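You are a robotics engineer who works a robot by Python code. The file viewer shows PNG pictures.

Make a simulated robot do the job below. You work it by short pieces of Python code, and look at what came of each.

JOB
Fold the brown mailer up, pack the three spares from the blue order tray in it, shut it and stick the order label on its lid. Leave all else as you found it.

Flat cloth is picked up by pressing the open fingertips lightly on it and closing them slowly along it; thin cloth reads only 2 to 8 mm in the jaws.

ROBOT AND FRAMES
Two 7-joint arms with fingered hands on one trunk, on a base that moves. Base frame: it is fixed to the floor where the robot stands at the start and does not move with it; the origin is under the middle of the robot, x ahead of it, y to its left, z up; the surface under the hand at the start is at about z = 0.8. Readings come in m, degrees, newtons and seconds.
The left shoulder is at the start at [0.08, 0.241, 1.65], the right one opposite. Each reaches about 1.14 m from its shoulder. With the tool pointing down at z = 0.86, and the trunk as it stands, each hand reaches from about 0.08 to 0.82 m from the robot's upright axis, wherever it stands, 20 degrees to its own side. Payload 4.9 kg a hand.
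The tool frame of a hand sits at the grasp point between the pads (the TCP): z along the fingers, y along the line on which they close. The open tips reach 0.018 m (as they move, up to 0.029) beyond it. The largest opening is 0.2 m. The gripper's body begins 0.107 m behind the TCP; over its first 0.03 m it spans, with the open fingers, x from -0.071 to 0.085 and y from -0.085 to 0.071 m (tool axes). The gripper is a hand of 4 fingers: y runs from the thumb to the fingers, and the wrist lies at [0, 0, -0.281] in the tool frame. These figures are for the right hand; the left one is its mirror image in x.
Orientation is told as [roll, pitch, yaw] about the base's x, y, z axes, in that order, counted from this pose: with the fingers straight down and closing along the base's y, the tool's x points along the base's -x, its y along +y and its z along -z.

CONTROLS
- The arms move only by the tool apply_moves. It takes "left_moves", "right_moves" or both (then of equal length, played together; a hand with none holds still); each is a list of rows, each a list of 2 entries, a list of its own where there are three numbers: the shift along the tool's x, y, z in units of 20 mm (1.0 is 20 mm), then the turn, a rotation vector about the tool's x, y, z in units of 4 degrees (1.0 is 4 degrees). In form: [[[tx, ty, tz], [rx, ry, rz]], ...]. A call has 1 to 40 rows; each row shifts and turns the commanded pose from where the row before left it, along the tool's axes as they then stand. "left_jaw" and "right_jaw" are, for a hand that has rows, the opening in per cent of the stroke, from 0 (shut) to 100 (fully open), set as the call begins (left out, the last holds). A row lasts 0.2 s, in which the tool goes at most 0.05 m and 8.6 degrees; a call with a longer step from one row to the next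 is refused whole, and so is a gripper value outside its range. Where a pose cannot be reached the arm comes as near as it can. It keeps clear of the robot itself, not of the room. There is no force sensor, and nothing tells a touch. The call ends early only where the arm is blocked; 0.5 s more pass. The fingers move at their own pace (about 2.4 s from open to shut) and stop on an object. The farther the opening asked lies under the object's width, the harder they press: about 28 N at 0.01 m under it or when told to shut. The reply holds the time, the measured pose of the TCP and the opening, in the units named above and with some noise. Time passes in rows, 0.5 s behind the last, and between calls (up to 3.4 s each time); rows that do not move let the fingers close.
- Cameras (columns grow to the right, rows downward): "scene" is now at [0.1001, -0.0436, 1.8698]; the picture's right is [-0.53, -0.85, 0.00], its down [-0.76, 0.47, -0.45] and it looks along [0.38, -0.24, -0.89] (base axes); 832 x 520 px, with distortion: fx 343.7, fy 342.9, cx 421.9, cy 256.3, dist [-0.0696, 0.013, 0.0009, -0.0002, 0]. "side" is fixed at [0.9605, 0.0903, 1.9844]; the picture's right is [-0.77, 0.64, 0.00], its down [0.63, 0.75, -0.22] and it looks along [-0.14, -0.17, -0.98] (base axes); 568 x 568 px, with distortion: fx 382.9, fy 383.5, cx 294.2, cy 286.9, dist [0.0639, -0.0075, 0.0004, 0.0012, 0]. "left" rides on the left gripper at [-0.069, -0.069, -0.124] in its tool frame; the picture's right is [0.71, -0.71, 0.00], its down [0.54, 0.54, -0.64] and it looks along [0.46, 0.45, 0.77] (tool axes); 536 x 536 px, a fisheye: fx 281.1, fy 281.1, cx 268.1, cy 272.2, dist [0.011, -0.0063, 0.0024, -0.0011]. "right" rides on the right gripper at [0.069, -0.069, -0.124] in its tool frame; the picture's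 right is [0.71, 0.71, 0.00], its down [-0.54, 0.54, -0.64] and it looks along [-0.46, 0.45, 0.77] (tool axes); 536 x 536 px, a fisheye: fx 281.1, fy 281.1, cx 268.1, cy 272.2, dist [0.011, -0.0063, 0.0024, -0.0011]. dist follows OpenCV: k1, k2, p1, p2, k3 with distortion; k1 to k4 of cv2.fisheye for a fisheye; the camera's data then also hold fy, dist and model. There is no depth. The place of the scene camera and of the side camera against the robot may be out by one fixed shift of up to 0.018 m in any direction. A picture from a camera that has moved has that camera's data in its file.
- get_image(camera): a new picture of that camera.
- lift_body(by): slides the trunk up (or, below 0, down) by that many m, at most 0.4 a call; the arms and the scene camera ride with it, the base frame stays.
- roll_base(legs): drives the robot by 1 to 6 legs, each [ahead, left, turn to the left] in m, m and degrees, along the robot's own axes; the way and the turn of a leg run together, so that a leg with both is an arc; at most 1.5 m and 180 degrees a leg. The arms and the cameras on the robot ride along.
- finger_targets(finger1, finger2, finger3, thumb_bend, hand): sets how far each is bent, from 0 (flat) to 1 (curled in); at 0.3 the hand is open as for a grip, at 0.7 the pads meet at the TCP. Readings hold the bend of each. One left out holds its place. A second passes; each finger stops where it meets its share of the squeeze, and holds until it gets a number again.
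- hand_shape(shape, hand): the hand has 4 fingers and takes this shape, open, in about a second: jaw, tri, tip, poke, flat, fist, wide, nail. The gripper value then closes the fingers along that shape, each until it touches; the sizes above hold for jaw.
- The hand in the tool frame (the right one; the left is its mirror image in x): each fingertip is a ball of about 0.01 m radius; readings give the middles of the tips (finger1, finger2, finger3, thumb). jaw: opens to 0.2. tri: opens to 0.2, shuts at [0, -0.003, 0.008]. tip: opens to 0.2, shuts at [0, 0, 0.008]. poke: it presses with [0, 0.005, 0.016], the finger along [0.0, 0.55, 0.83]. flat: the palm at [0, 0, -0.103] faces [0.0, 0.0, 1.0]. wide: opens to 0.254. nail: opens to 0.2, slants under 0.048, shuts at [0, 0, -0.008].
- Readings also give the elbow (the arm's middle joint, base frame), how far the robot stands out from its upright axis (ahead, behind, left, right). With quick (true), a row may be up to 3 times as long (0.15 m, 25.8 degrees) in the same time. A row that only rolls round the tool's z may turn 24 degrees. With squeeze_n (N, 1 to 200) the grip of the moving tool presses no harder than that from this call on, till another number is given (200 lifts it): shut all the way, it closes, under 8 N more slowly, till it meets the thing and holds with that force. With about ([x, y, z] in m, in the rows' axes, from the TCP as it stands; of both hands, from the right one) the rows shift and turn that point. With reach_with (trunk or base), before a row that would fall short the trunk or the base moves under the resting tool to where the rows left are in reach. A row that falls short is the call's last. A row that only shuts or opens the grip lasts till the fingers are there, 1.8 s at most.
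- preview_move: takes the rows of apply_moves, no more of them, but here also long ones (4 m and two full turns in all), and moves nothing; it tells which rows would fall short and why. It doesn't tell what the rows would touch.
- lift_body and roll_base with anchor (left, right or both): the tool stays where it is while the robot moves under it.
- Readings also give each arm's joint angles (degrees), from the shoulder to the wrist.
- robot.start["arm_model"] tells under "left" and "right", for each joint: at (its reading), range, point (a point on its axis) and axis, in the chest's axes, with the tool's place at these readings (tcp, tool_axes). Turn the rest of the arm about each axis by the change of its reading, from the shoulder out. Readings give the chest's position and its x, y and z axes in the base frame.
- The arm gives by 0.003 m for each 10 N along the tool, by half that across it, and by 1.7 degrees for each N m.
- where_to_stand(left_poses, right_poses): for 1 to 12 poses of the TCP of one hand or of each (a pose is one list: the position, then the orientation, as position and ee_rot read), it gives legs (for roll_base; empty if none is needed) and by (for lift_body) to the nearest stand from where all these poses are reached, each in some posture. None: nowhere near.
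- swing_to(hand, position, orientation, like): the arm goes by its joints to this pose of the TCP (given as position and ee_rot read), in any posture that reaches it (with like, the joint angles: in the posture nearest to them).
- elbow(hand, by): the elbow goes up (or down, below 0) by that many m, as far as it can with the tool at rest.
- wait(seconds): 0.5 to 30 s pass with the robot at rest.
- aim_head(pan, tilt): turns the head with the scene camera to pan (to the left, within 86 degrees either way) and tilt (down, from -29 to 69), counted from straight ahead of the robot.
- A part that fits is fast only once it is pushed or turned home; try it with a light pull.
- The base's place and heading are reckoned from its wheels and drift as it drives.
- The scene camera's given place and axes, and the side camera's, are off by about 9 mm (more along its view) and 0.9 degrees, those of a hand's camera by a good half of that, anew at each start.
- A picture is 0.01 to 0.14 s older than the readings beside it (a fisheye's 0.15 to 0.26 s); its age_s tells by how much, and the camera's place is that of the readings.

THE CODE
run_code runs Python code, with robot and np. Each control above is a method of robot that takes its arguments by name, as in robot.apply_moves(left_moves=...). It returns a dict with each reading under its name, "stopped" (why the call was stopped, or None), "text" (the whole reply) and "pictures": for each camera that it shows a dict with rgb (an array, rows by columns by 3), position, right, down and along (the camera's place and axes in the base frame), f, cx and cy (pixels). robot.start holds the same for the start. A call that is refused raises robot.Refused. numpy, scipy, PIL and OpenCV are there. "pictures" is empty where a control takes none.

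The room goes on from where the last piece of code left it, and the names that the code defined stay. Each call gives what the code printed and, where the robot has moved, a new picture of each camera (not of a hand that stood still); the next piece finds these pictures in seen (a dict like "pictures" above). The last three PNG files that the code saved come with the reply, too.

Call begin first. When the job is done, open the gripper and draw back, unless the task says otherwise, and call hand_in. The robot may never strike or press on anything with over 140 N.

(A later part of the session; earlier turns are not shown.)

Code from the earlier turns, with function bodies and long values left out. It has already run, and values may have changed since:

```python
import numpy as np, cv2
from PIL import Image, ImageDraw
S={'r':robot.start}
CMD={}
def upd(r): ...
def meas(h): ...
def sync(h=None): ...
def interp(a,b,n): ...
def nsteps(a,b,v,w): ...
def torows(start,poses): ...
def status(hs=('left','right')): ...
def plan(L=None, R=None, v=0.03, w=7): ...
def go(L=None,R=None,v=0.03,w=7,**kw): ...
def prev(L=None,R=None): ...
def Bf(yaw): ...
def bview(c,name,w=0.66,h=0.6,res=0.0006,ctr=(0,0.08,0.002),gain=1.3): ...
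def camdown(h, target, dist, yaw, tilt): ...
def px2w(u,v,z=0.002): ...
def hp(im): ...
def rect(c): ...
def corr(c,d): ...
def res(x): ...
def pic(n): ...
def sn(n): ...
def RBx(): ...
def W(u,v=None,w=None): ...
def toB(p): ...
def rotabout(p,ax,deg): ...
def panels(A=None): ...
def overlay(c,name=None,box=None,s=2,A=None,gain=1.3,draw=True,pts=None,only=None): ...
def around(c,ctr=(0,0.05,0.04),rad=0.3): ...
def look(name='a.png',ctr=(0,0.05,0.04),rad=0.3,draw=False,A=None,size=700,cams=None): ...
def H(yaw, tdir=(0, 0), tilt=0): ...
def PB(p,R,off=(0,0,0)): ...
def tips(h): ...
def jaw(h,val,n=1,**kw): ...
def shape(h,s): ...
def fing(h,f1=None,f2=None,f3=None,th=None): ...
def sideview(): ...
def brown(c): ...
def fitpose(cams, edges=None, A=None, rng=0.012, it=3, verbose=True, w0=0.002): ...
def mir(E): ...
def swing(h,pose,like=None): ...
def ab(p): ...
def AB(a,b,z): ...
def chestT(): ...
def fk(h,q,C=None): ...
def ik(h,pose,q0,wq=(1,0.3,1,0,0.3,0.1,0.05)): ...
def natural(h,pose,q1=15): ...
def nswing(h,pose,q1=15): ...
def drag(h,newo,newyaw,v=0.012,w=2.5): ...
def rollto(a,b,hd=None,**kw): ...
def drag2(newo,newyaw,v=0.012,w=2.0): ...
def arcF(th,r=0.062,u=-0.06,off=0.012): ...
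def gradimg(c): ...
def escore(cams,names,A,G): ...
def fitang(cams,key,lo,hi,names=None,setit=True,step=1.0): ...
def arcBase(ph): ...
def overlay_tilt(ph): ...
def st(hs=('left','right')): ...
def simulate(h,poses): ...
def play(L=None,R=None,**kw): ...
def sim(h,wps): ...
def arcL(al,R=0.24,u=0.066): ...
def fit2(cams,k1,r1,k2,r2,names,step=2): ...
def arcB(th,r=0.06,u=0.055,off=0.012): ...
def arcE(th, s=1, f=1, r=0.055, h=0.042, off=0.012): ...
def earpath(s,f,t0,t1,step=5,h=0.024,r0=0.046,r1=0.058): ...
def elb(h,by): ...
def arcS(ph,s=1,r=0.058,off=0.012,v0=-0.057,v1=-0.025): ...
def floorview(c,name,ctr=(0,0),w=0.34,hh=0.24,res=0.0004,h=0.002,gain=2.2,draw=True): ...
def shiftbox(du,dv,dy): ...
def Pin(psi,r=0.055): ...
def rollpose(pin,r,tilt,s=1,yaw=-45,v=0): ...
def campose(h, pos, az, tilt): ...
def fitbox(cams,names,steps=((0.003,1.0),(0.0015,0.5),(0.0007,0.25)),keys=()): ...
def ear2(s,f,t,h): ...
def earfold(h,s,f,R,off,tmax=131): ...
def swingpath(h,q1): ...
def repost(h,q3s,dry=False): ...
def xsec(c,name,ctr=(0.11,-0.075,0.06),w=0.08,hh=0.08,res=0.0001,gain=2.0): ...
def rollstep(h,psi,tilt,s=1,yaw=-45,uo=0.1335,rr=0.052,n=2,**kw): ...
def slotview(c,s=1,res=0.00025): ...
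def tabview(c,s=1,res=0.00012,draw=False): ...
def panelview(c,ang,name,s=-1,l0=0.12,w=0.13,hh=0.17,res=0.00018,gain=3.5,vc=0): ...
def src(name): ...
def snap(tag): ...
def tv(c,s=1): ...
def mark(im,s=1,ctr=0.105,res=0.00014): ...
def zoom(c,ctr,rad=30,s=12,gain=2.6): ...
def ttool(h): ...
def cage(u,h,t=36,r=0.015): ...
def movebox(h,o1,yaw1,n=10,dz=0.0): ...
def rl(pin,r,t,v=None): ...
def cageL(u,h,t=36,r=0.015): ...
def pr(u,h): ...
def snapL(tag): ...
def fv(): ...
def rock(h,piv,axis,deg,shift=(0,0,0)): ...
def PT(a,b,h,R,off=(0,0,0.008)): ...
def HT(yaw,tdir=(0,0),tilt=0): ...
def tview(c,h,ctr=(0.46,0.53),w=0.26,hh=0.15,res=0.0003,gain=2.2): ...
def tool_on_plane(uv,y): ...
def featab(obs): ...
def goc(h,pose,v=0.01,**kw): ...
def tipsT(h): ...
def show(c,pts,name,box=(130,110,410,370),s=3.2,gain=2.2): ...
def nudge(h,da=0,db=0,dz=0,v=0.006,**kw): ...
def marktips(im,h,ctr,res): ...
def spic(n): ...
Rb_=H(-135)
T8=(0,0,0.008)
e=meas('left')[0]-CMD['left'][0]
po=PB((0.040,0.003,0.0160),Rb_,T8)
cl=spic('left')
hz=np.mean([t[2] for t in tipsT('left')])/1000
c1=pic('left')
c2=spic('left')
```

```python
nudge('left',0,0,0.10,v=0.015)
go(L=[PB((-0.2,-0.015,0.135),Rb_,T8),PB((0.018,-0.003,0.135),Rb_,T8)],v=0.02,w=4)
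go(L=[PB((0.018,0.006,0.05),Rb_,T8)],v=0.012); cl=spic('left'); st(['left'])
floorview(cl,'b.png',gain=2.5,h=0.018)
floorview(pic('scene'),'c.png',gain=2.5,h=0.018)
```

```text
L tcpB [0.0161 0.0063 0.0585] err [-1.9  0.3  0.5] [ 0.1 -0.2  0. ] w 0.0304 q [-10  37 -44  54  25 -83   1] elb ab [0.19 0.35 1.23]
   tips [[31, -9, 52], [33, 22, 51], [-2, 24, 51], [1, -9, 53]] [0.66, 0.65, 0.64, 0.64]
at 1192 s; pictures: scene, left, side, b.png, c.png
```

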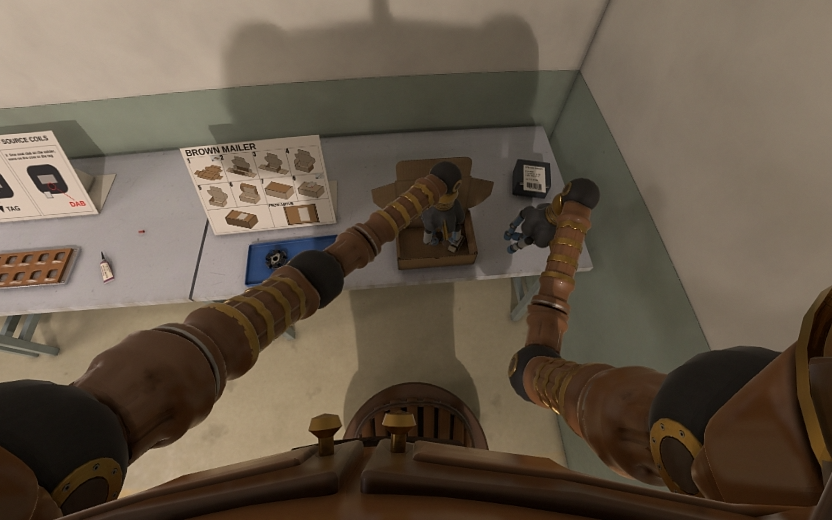

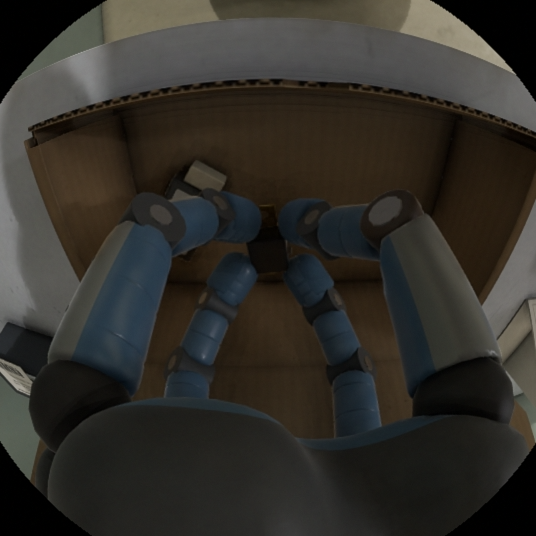

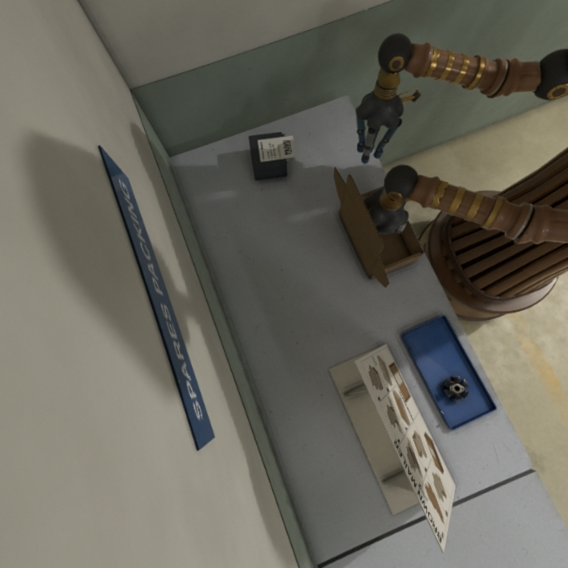

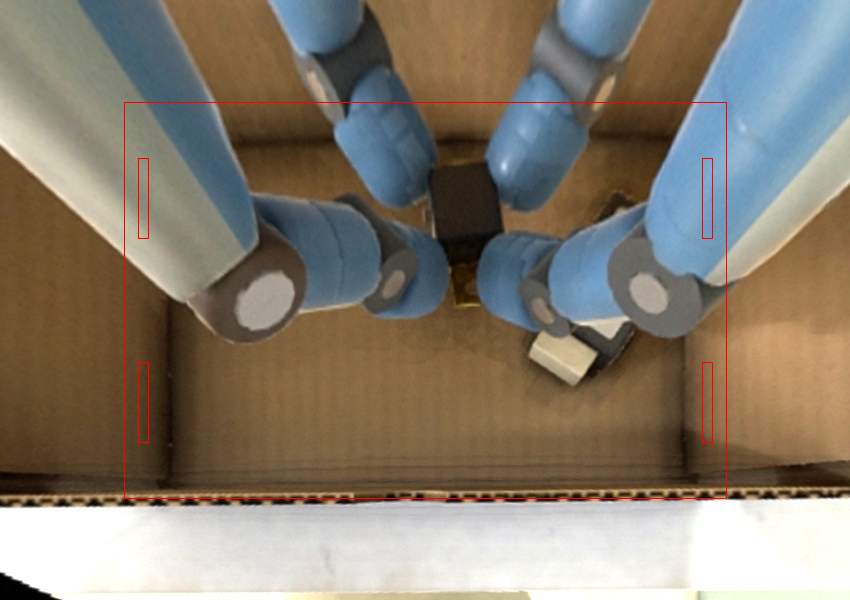

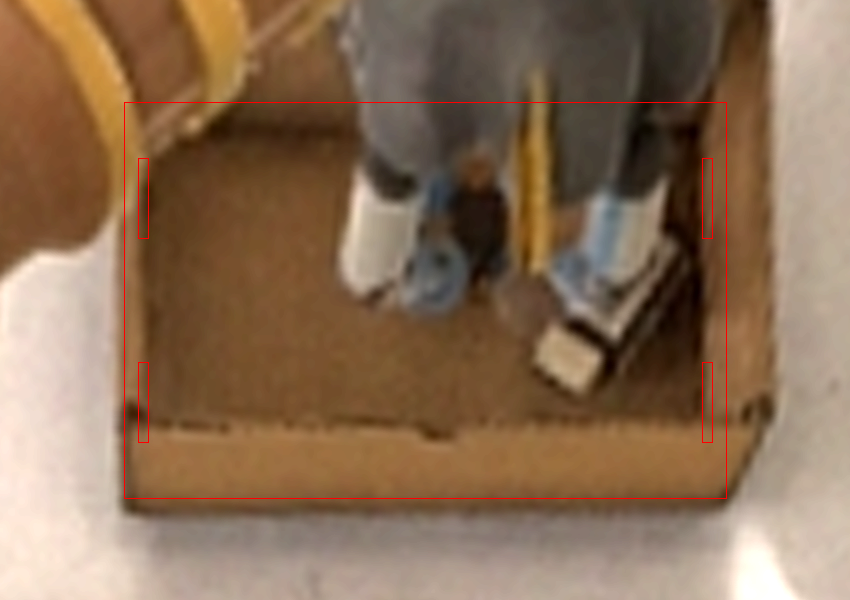

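```python
e=meas('left')[0]-CMD['left'][0]
po=PB((0.010,0.014,0.030),Rb_,T8); go(L=[(po[0]-e,po[1])],v=0.006,tol=0.03)
e=meas('left')[0]-CMD['left'][0]
po=PB((0.010,0.014,0.0150),Rb_,T8); go(L=[(po[0]-e,po[1])],v=0.004,tol=0.03); st(['left'])
jaw('left',20,3,squeeze_n=200); st(['left'])
go(L=[PB((0.011,0.013,0.045),Rb_,T8),PB((0.035,0.0,0.07),Rb_,T8)],v=0.008); jaw('left',40,2)
go(L=[PB((0.06,-0.005,0.11),Rb_,T8)],v=0.012)
cl=spic('left'); floorview(cl,'b.png',gain=2.5,h=0.021); floorview(cl,'c.png',gain=2.5,h=0.003)
```

```text
L tcpB [0.0094 0.0134 0.0237] err [ 0.6  0.6 -0.7] [ 0.1 -0.2  0. ] w 0.0312 q [-12  38 -43  46  26 -77  -1] elb ab [0.2  0.34 1.24]
   tips [[24, -2, 17], [27, 29, 16], [-9, 31, 16], [-6, -2, 18]] [0.66, 0.65, 0.64, 0.64]
L tcpB [0.0093 0.0135 0.0239] err [ 0.6  0.7 -0.5] [ 0.1 -0.2  0. ] w 0.04 q [-12  38 -43  46  26 -77  -1] elb ab [0.2  0.34 1.24]
   tips [[30, -7, 16], [30, 34, 16], [-12, 35, 15], [-12, -7, 16]] [0.62, 0.62, 0.62, 0.62]
at 1202 s; pictures: scene, left, side, b.png, c.png
```

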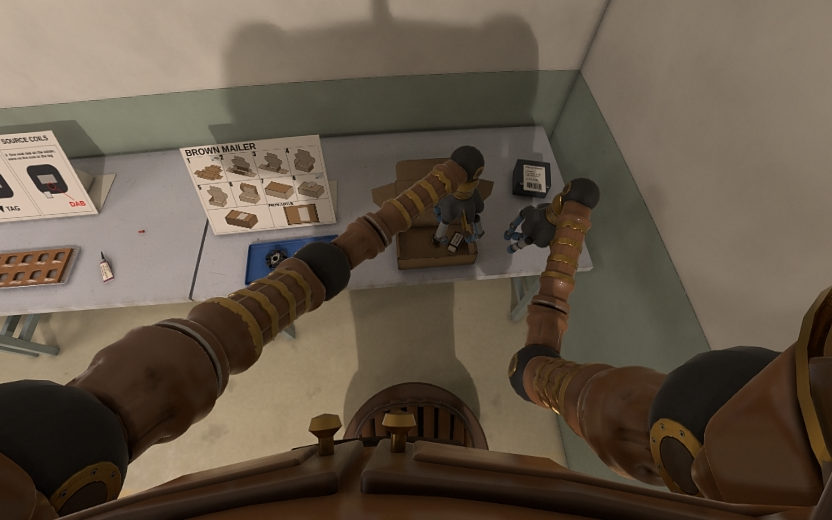

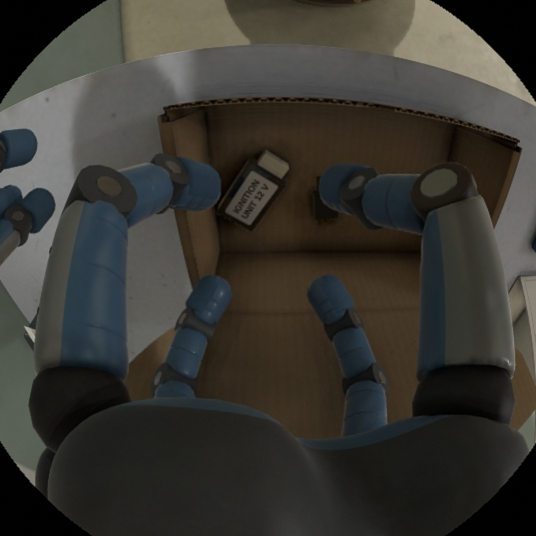

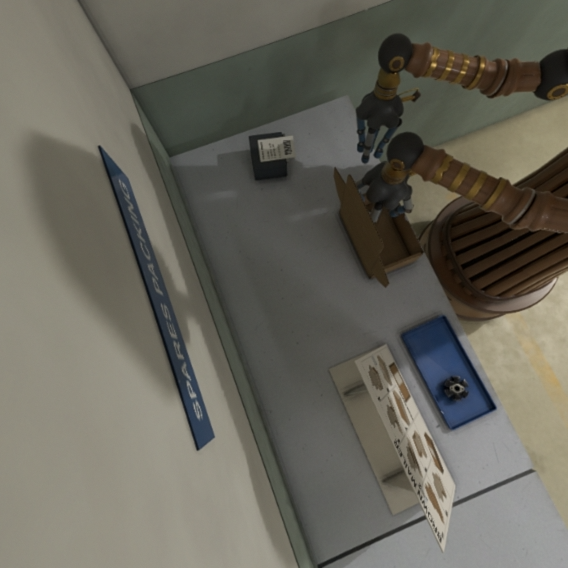

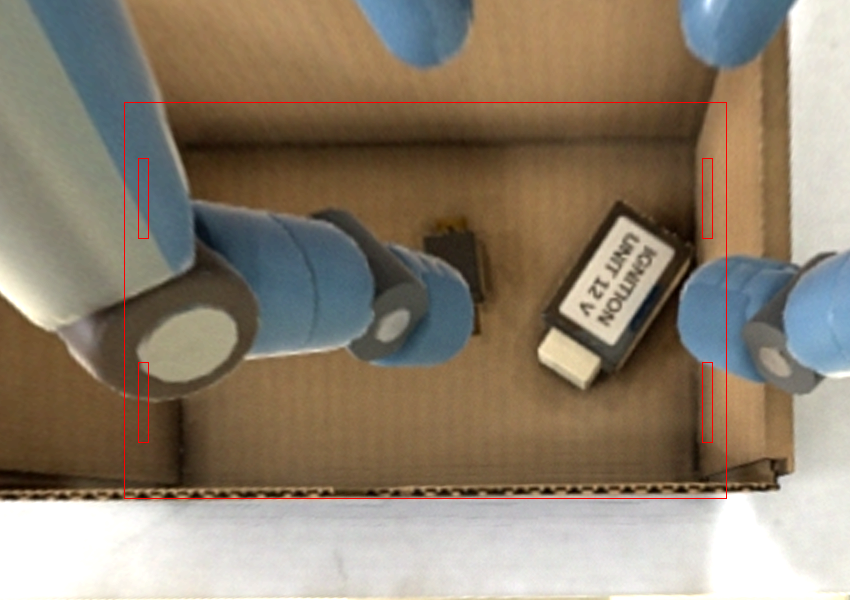

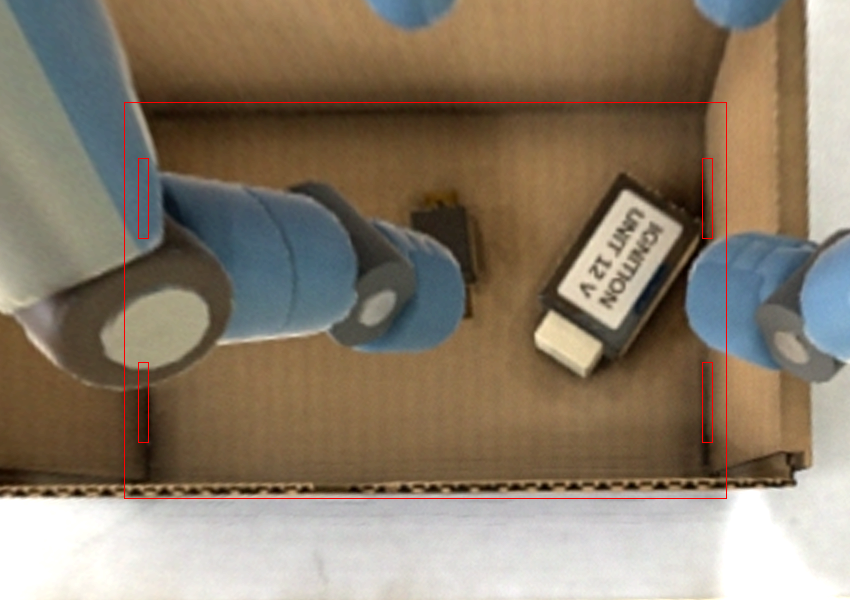

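```python
Rt=H(-135,(1,0),22)
go(L=[PB((0.05,0.0,0.11),Rb_,T8)],v=0.012,left_jaw=3); jaw('left',3,3)
go(L=[PB((0.072,0.006,0.075),Rt,T8),PB((0.080,0.008,0.045),Rt,T8)],v=0.01,w=5); st(['left'])
e0=meas('left')[0]-CMD['left'][0]
go(L=[PB((0.080,0.008,0.0325),Rt,T8)],v=0.004,tol=0.03); st(['left'])
go(L=[PB((0.064,0.008,0.0325),Rt,T8)],v=0.003,tol=0.03); st(['left'])
go(L=[PB((0.062,0.006,0.05),Rt,T8),PB((0.05,0.0,0.11),Rb_,T8)],v=0.01,w=5); jaw('left',46,3)
cl=spic('left'); floorview(cl,'b.png',gain=2.5,h=0.021)
```

```text
L tcpB [0.0771 0.0091 0.0522] err [ 0.1  1.1 -0.2] [ 0.2  0.2 -0. ] w 0.0058 q [ -8  33 -38  55  37 -68  -9] elb ab [0.17 0.37 1.21]
   tips [[89, 0, 48], [89, 18, 49], [71, 19, 41], [72, 1, 41]] [0.68, 0.69, 0.69, 0.69]
L tcpB [0.0771 0.0091 0.043 ] err [0.1 1.1 3.1] [ 0.2  0.2 -0. ] w 0.0061 q [ -9  33 -38  53  38 -67 -10] elb ab [0.17 0.36 1.21]
   tips [[89, 0, 39], [89, 18, 40], [71, 19, 32], [72, 0, 32]] [0.68, 0.69, 0.69, 0.69]
L tcpB [0.0625 0.0106 0.0424] err [1.5 2.6 2.5] [ 0.4 -0.1  0.1] w 0.0056 q [ -7  32 -38  55  37 -68 -10] elb ab [0.17 0.37 1.21]
   tips [[74, 1, 38], [74, 20, 39], [57, 20, 31], [57, 1, 32]] [0.68, 0.69, 0.69, 0.69]
at 1213 s; pictures: scene, left, side, b.png
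```

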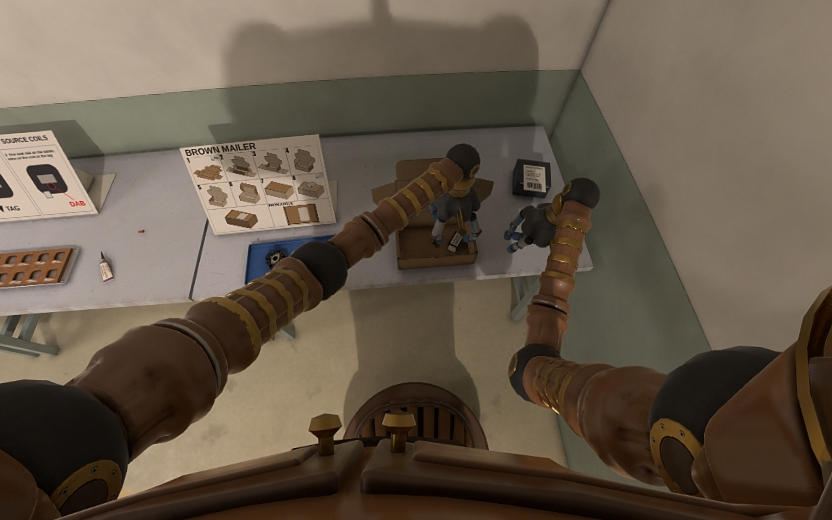

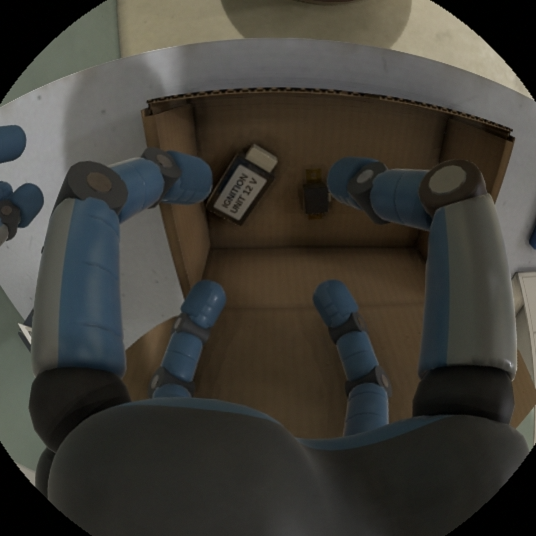

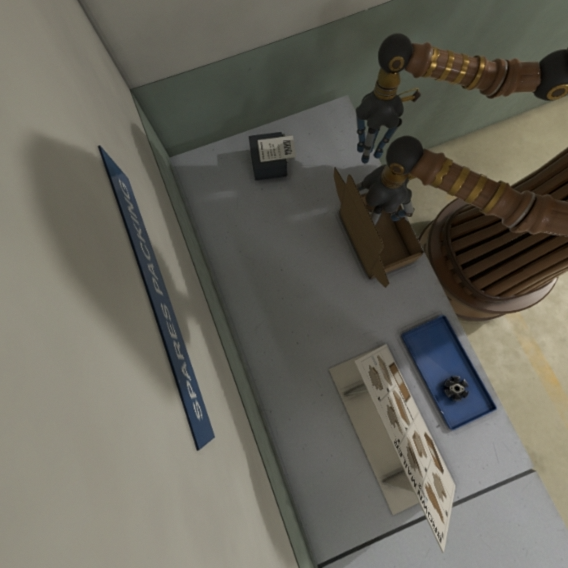

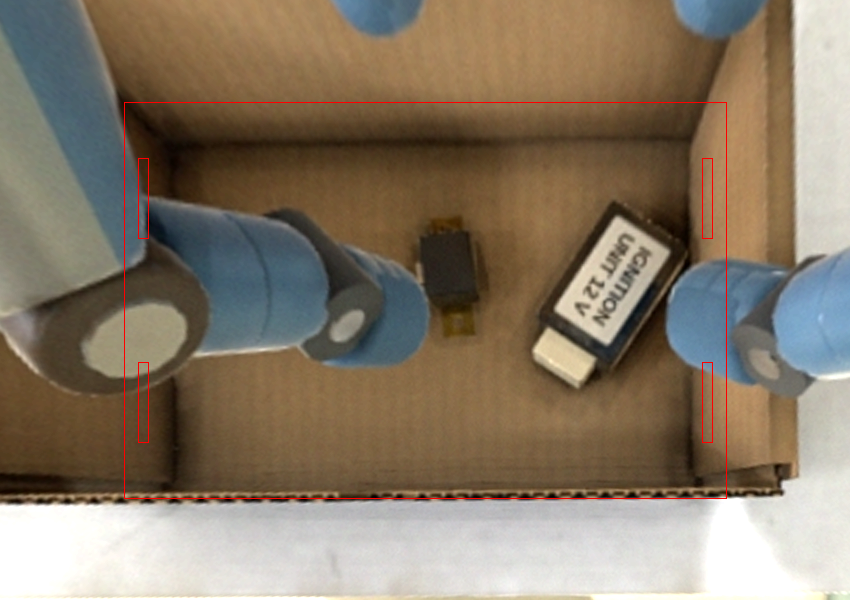

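```python
shiftbox(-0.0015,0,0)
go(L=[PB((0.02,-0.012,0.135),Rb_,T8),PB((-0.22,-0.025,0.135),Rb_,T8),PT(0.462,0.594,0.09,HT(-135))],v=0.025)
go(R=[PB((0.25,-0.05,0.13),H(-20),T8)],v=0.02); shape('right','jaw'); jaw('right',60,2)
Rq=H(0); F2j=(0,0.07,0.008)
sim('right',[PB((0.0975,-0.020,0.125),Rq,F2j),PB((0.0975,-0.020,0.016),Rq,F2j)])
go(R=[PB((0.0975,-0.022,0.125),Rq,F2j)],v=0.02); e=goc('right',PB((0.0975,-0.020,0.06),Rq,F2j),v=0.012); st(['right'])
cr=spic('right'); im=floorview(cr,None,gain=2.5,h=0.021,ctr=(0.08,0),w=0.16,hh=0.16,res=0.0002); t=tips('right')[1]
cv2.circle(im,(int((t[0]-0.08)/0.0002+400),int(-t[1]/0.0002+400)),52,(0,255,0),1); Image.fromarray(im).save('b.png')
```

```text
{'o': array([ 0.47976501, -0.06985798,  0.8       ]), 'yaw': np.float64(-18.4)} [0.47801301 0.08098249 0.8       ]
[  -6   14   17   93   -4 -107  -91] elb [ 0.04 -0.04  1.14] wr [ 0.43 -0.14  1.22] 0.0
[  -7   14   15   92   -4 -106  -94] elb [ 0.04 -0.04  1.14] wr [ 0.44 -0.11  1.22] 0.0
[  -8   15   14   91   -4 -106  -97] elb [ 0.05 -0.03  1.14] wr [ 0.45 -0.09  1.22] 0.0
[  -8   15   14   87   -3 -101  -97] elb [ 0.04 -0.03  1.14] wr [ 0.45 -0.09  1.18] 0.0
[ -8  14  14  82  -3 -96 -97] elb [ 0.04 -0.03  1.14] wr [ 0.45 -0.09  1.14] 0.0
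[ -8  15  14  77  -3 -91 -97] elb [ 0.04 -0.03  1.14] wr [ 0.45 -0.09  1.11] 0.0
[ -8  15  14  77  -3 -91 -97] elb [ 0.04 -0.03  1.14] wr [ 0.45 -0.09  1.11] 0.0
R tcpB [ 0.1673 -0.0202  0.0676] err [-0.2 -0.2 -0.4] [-0.2 -0.4 -0.2] w 0.119 q [ -8  14  13  83  -3 -97 -96] elb ab [ 0.04 -0.04  1.14]
   tips [[167, -89, 60], [98, -20, 60], [167, 49, 60], [237, -21, 60]] [0.46, 0.46, 0.46, 0.46]
at 1229 s; pictures: scene, right, left, side, b.png
```

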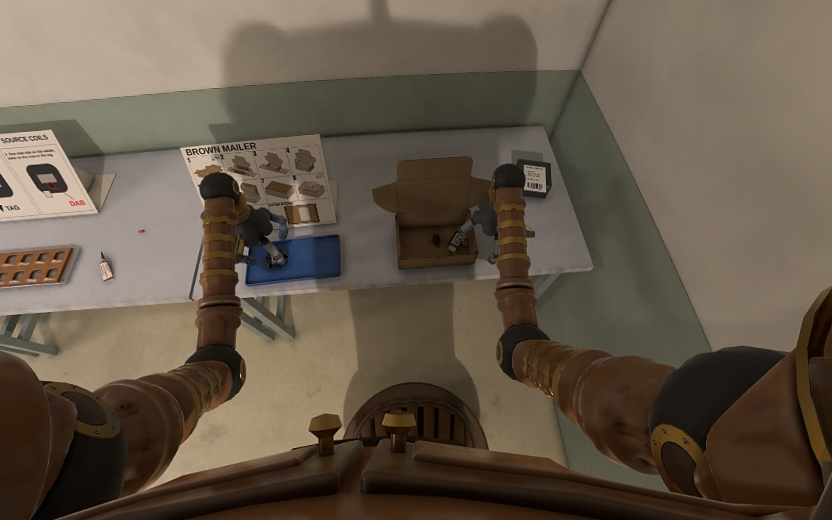

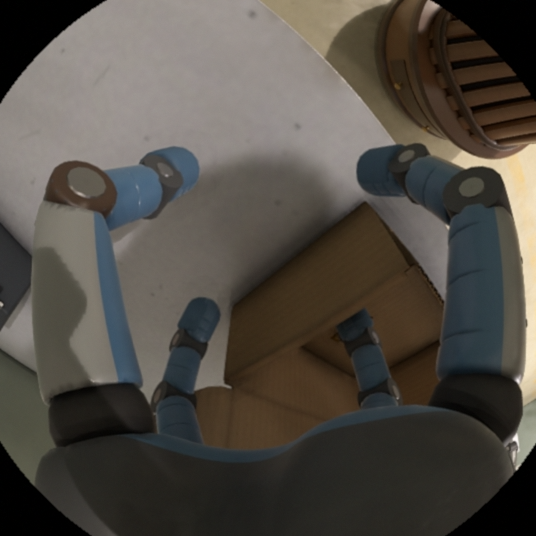

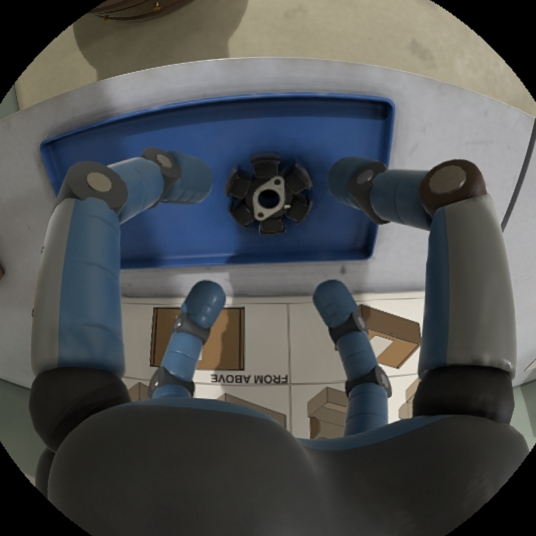

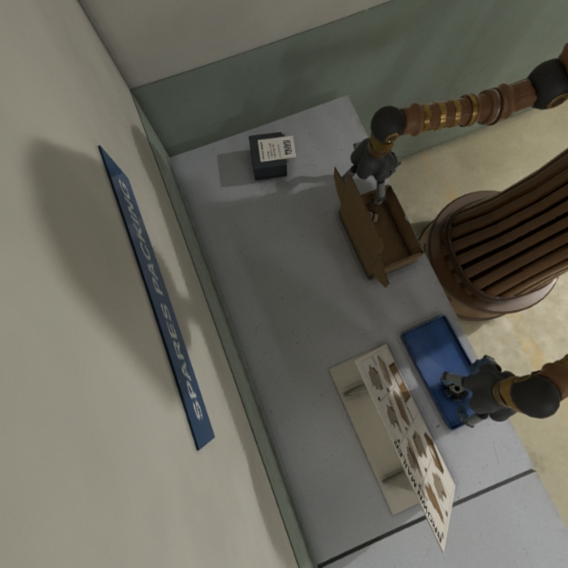

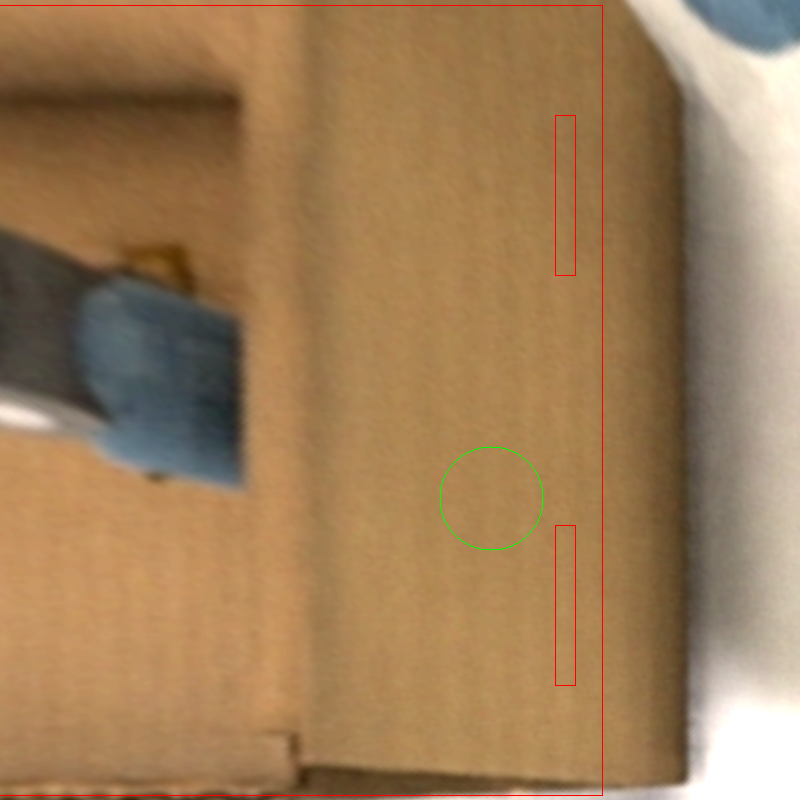

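```python
def PBe(p,R,off,e): po=PB(p,R,off); return (po[0]+e,po[1])
go(R=[PBe((0.0975,-0.020,0.0175),Rq,F2j,e)],v=0.008,tol=0.03); st(['right'])
go(R=[PBe((0.0985,-0.010,0.0175),Rq,F2j,e),PBe((0.084,-0.002,0.0175),Rq,F2j,e)],v=0.004,tol=0.03); st(['right'])
go(R=[PBe((0.092,-0.010,0.02),Rq,F2j,e),PBe((0.094,-0.02,0.125),Rq,F2j,e),PBe((0.20,-0.05,0.125),Rq,F2j,e)],v=0.015)
goc('left',PT(0.462,0.594,0.05,HT(-135)),v=0.012)
cl=spic('left'); print(tipsT('left'))
Image.fromarray(marktips(tview(cl,0.024,ctr=(0.46,0.59),w=0.16,hh=0.15,res=0.0002),'left',(0.46,0.59),0.0002)).save('c.png')
floorview(pic('scene'),'b.png',gain=2.5,h=0.021)
```

```text
R tcpB [ 0.1689 -0.02    0.0273] err [ 1.2 -0.2  1.4] [-0.2 -0.4 -0.2] w 0.119 q [ -7  15  12  77  -3 -91 -96] elb ab [ 0.04 -0.04  1.14]
   tips [[169, -88, 19], [100, -19, 19], [168, 49, 19], [239, -21, 19]] [0.46, 0.46, 0.46, 0.46]
R tcpB [ 0.1546 -0.0029  0.0264] err [ 0.3 -1.1  0.5] [-0.2 -0.4 -0.2] w 0.119 q [ -8  17  12  74  -4 -90 -95] elb ab [ 0.06 -0.03  1.15]
   tips [[154, -71, 18], [86, -2, 18], [154, 66, 19], [224, -4, 19]] [0.46, 0.46, 0.46, 0.46]
[[423, 555, 50], [501, 554, 50], [502, 634, 50], [423, 632, 50]]
at 1238 s; pictures: scene, right, left, side, c.png, b.png
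```

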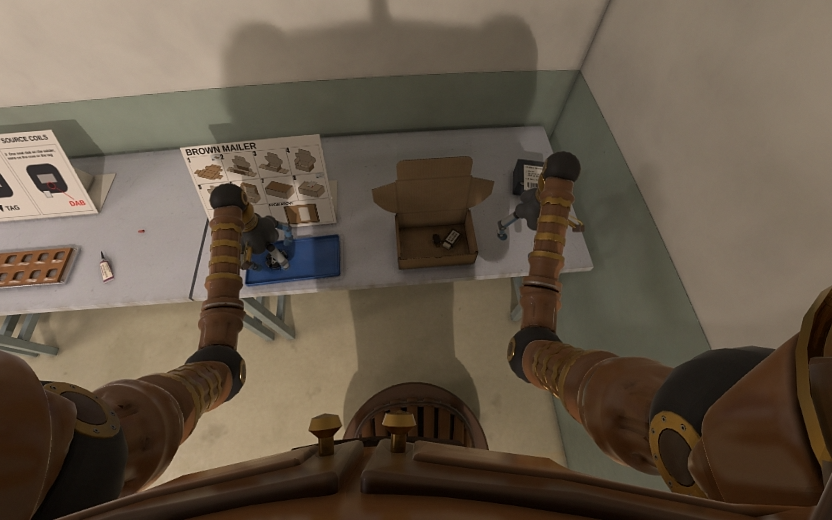

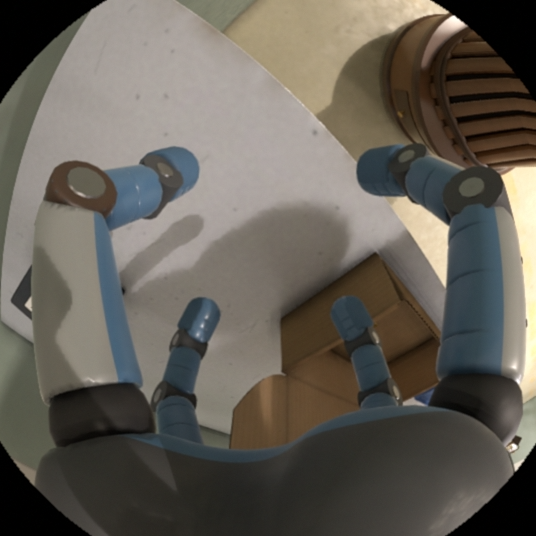

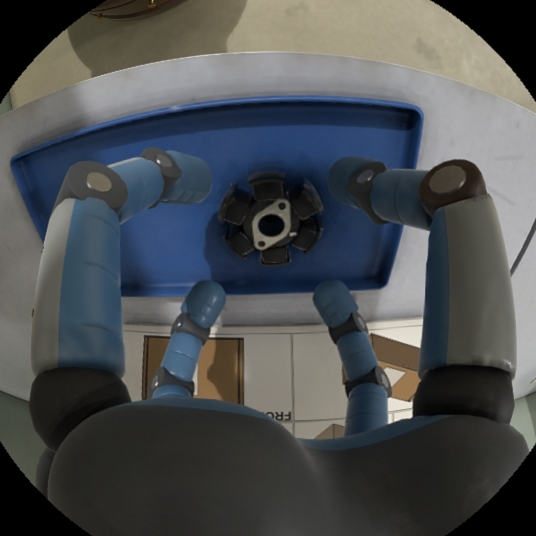

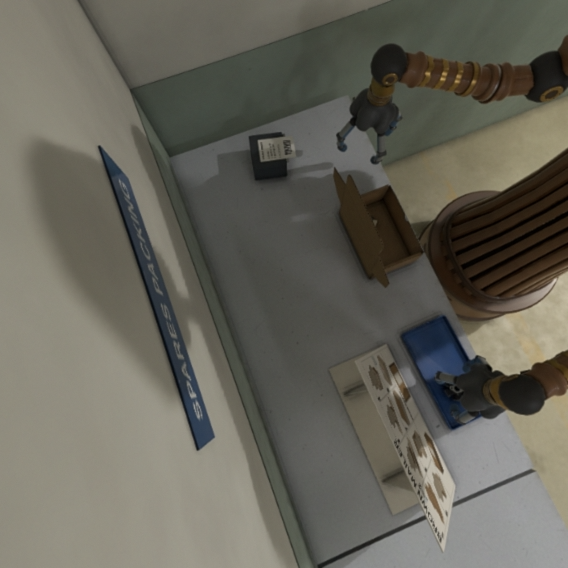

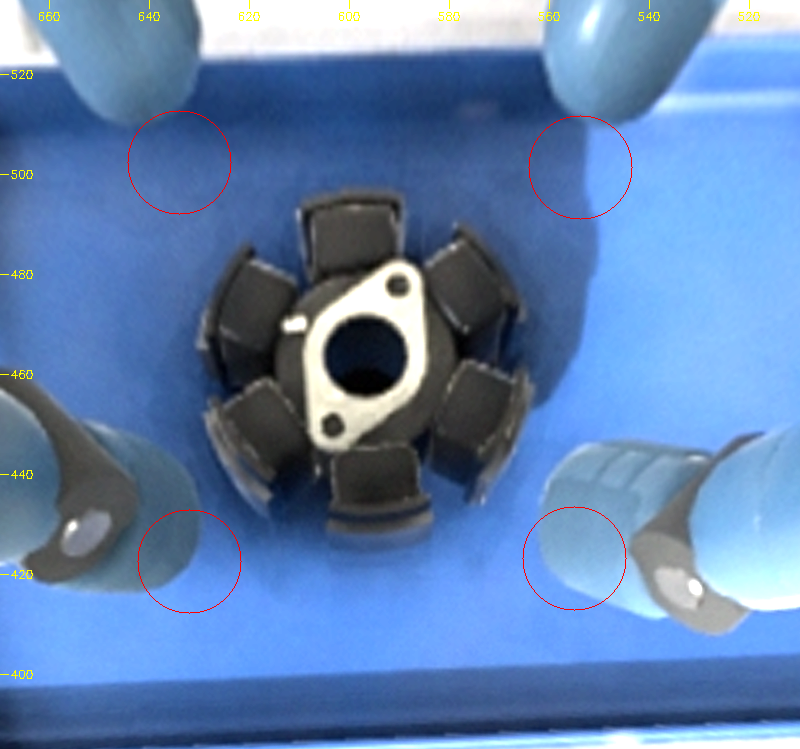

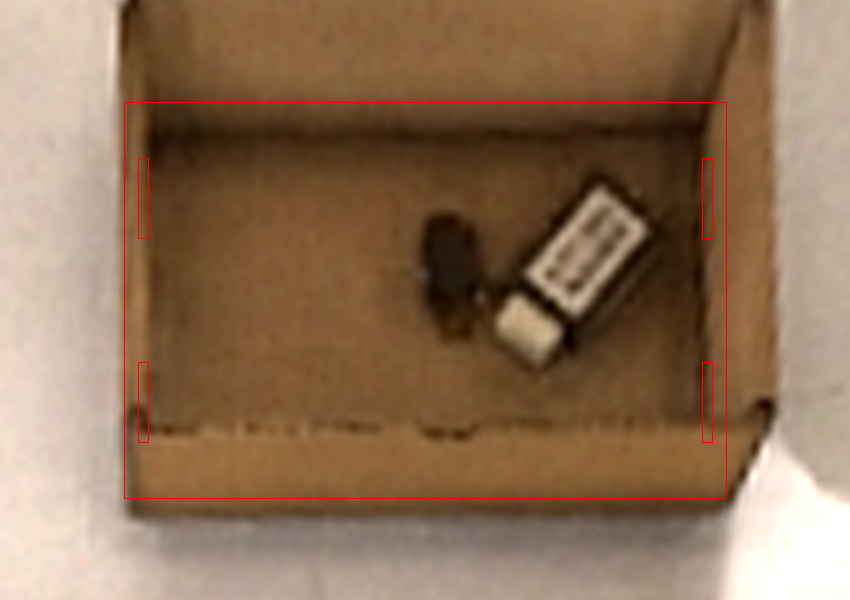

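```python
nudge('left',0.001,0.003,-0.022,v=0.006); print(tipsT('left'))
hz=np.mean([t[2] for t in tipsT('left')])/1000
nudge('left',0,0,0.0155-hz,v=0.004); print(tipsT('left')); st(['left'])
jaw('left',0,3,squeeze_n=26); upd(robot.wait(seconds=1.0)); print(S['r']['left_fingertips']); c1=pic('left')
nudge('left',0,0,0.02,v=0.004); c2=spic('left'); st(['left']); print(S['r']['left_fingertips'])
Image.fromarray(np.hstack([overlay(c,None,box=(170,130,380,340),s=3.6,gain=2.4,draw=False) for c in (c1,c2)])).save('b.png')
```

```text
[[426, 558, 28], [504, 557, 28], [505, 637, 27], [425, 635, 28]]
[[427, 557, 15], [505, 556, 15], [506, 636, 15], [426, 634, 15]]
L tcpB [-0.5145 -0.0173  0.0234] err [ 0.7  3.  -0.9] [ 0.1 -0.2 -0.1] w 0.0914 q [ 49  19 -43  75  13 -89 -51] elb ab [0.05 0.55 1.15]
   tips [[-476, -56, 15], [-475, 23, 15], [-555, 23, 15], [-553, -57, 15]] [0.52, 0.52, 0.52, 0.52]
[[-0.0385, -0.0031, 0.0061], [0.001, 0.043, 0.0077], [0.04, -0.0001, 0.0076], [0.0, -0.0384, 0.0076]]
L tcpB [-0.5169 -0.0186  0.0426] err [-1.7  1.8 -1.7] [ 0.1 -0.2 -0.1] w 0.0634 q [ 49  19 -42  78  13 -92 -51] elb ab [0.05 0.55 1.15]
   tips [[-491, -45, 37], [-487, 15, 35], [-545, 9, 35], [-544, -46, 36]] [0.6, 0.57, 0.58, 0.58]
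[[-0.037, -0.0011, 0.0057], [0.0025, 0.0446, 0.0077], [0.04, -0.0001, 0.0076], [-0.0002, -0.0388, 0.0069]]
at 1245 s; pictures: scene, left, side, b.png
```

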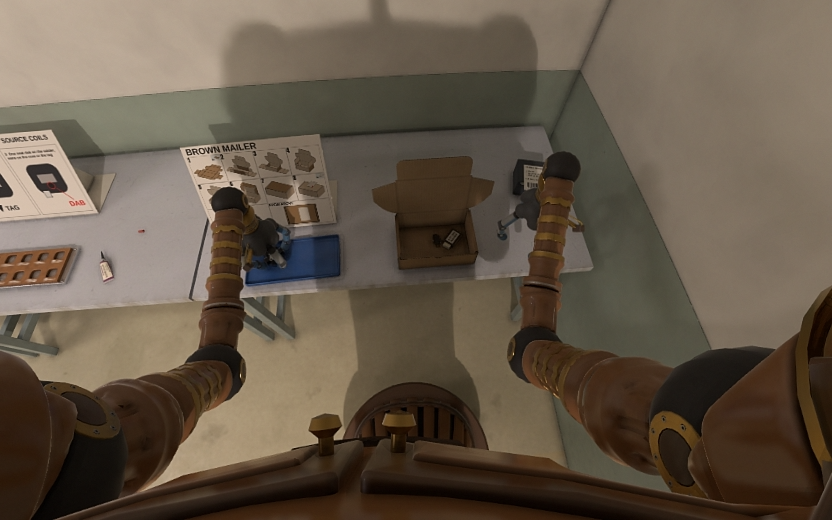

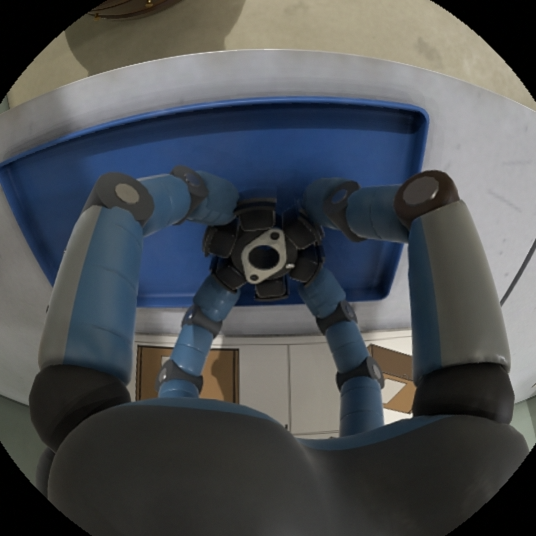

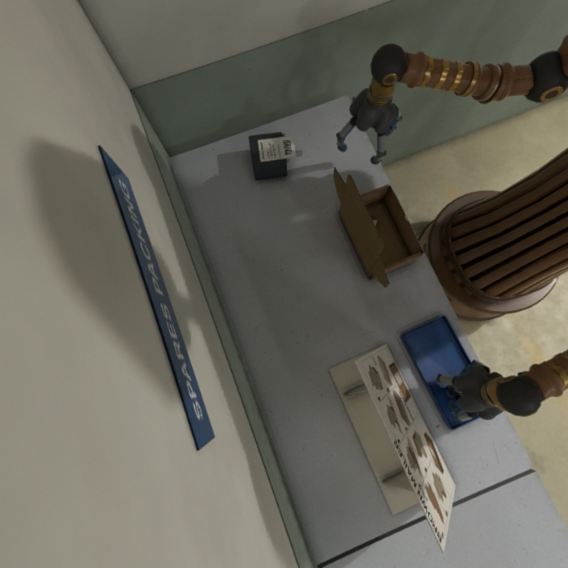

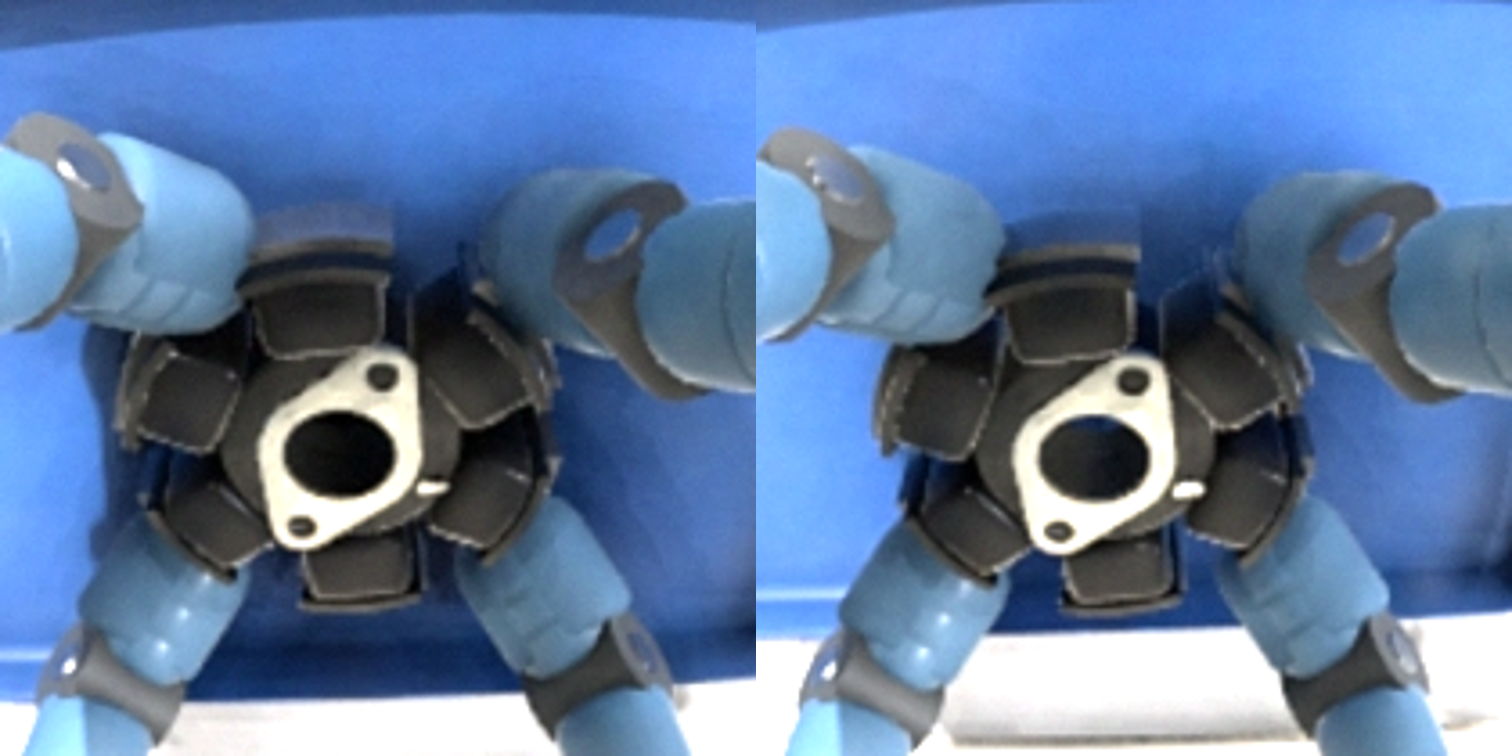

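```python
nudge('left',-0.01,0,0.10,v=0.012)
go(L=[PB((-0.22,-0.015,0.135),Rb_,T8),PB((-0.04,-0.003,0.135),Rb_,T8)],v=0.018,w=4)
e=goc('left',PB((-0.043,0.0,0.045),Rb_,T8),v=0.01); cl=spic('left'); st(['left'])
floorview(cl,'b.png',gain=2.5,h=0.003); overlay(cl,'c.png',s=1.6,gain=2.0,only=['Sl','Sr','base','F','B'])
```

```text
L tcpB [-0.0431  0.0007  0.0543] err [-0.4  2.7 -0.7] [-0.   0.1  0. ] w 0.063 q [ -1  32 -46  64  22 -87  -2] elb ab [0.17 0.39 1.2 ]
   tips [[-12, -28, 47], [-12, 30, 47], [-62, 23, 49], [-70, -27, 47]] [0.58, 0.57, 0.63, 0.58]
at 1259 s; pictures: scene, left, side, b.png, c.png
```

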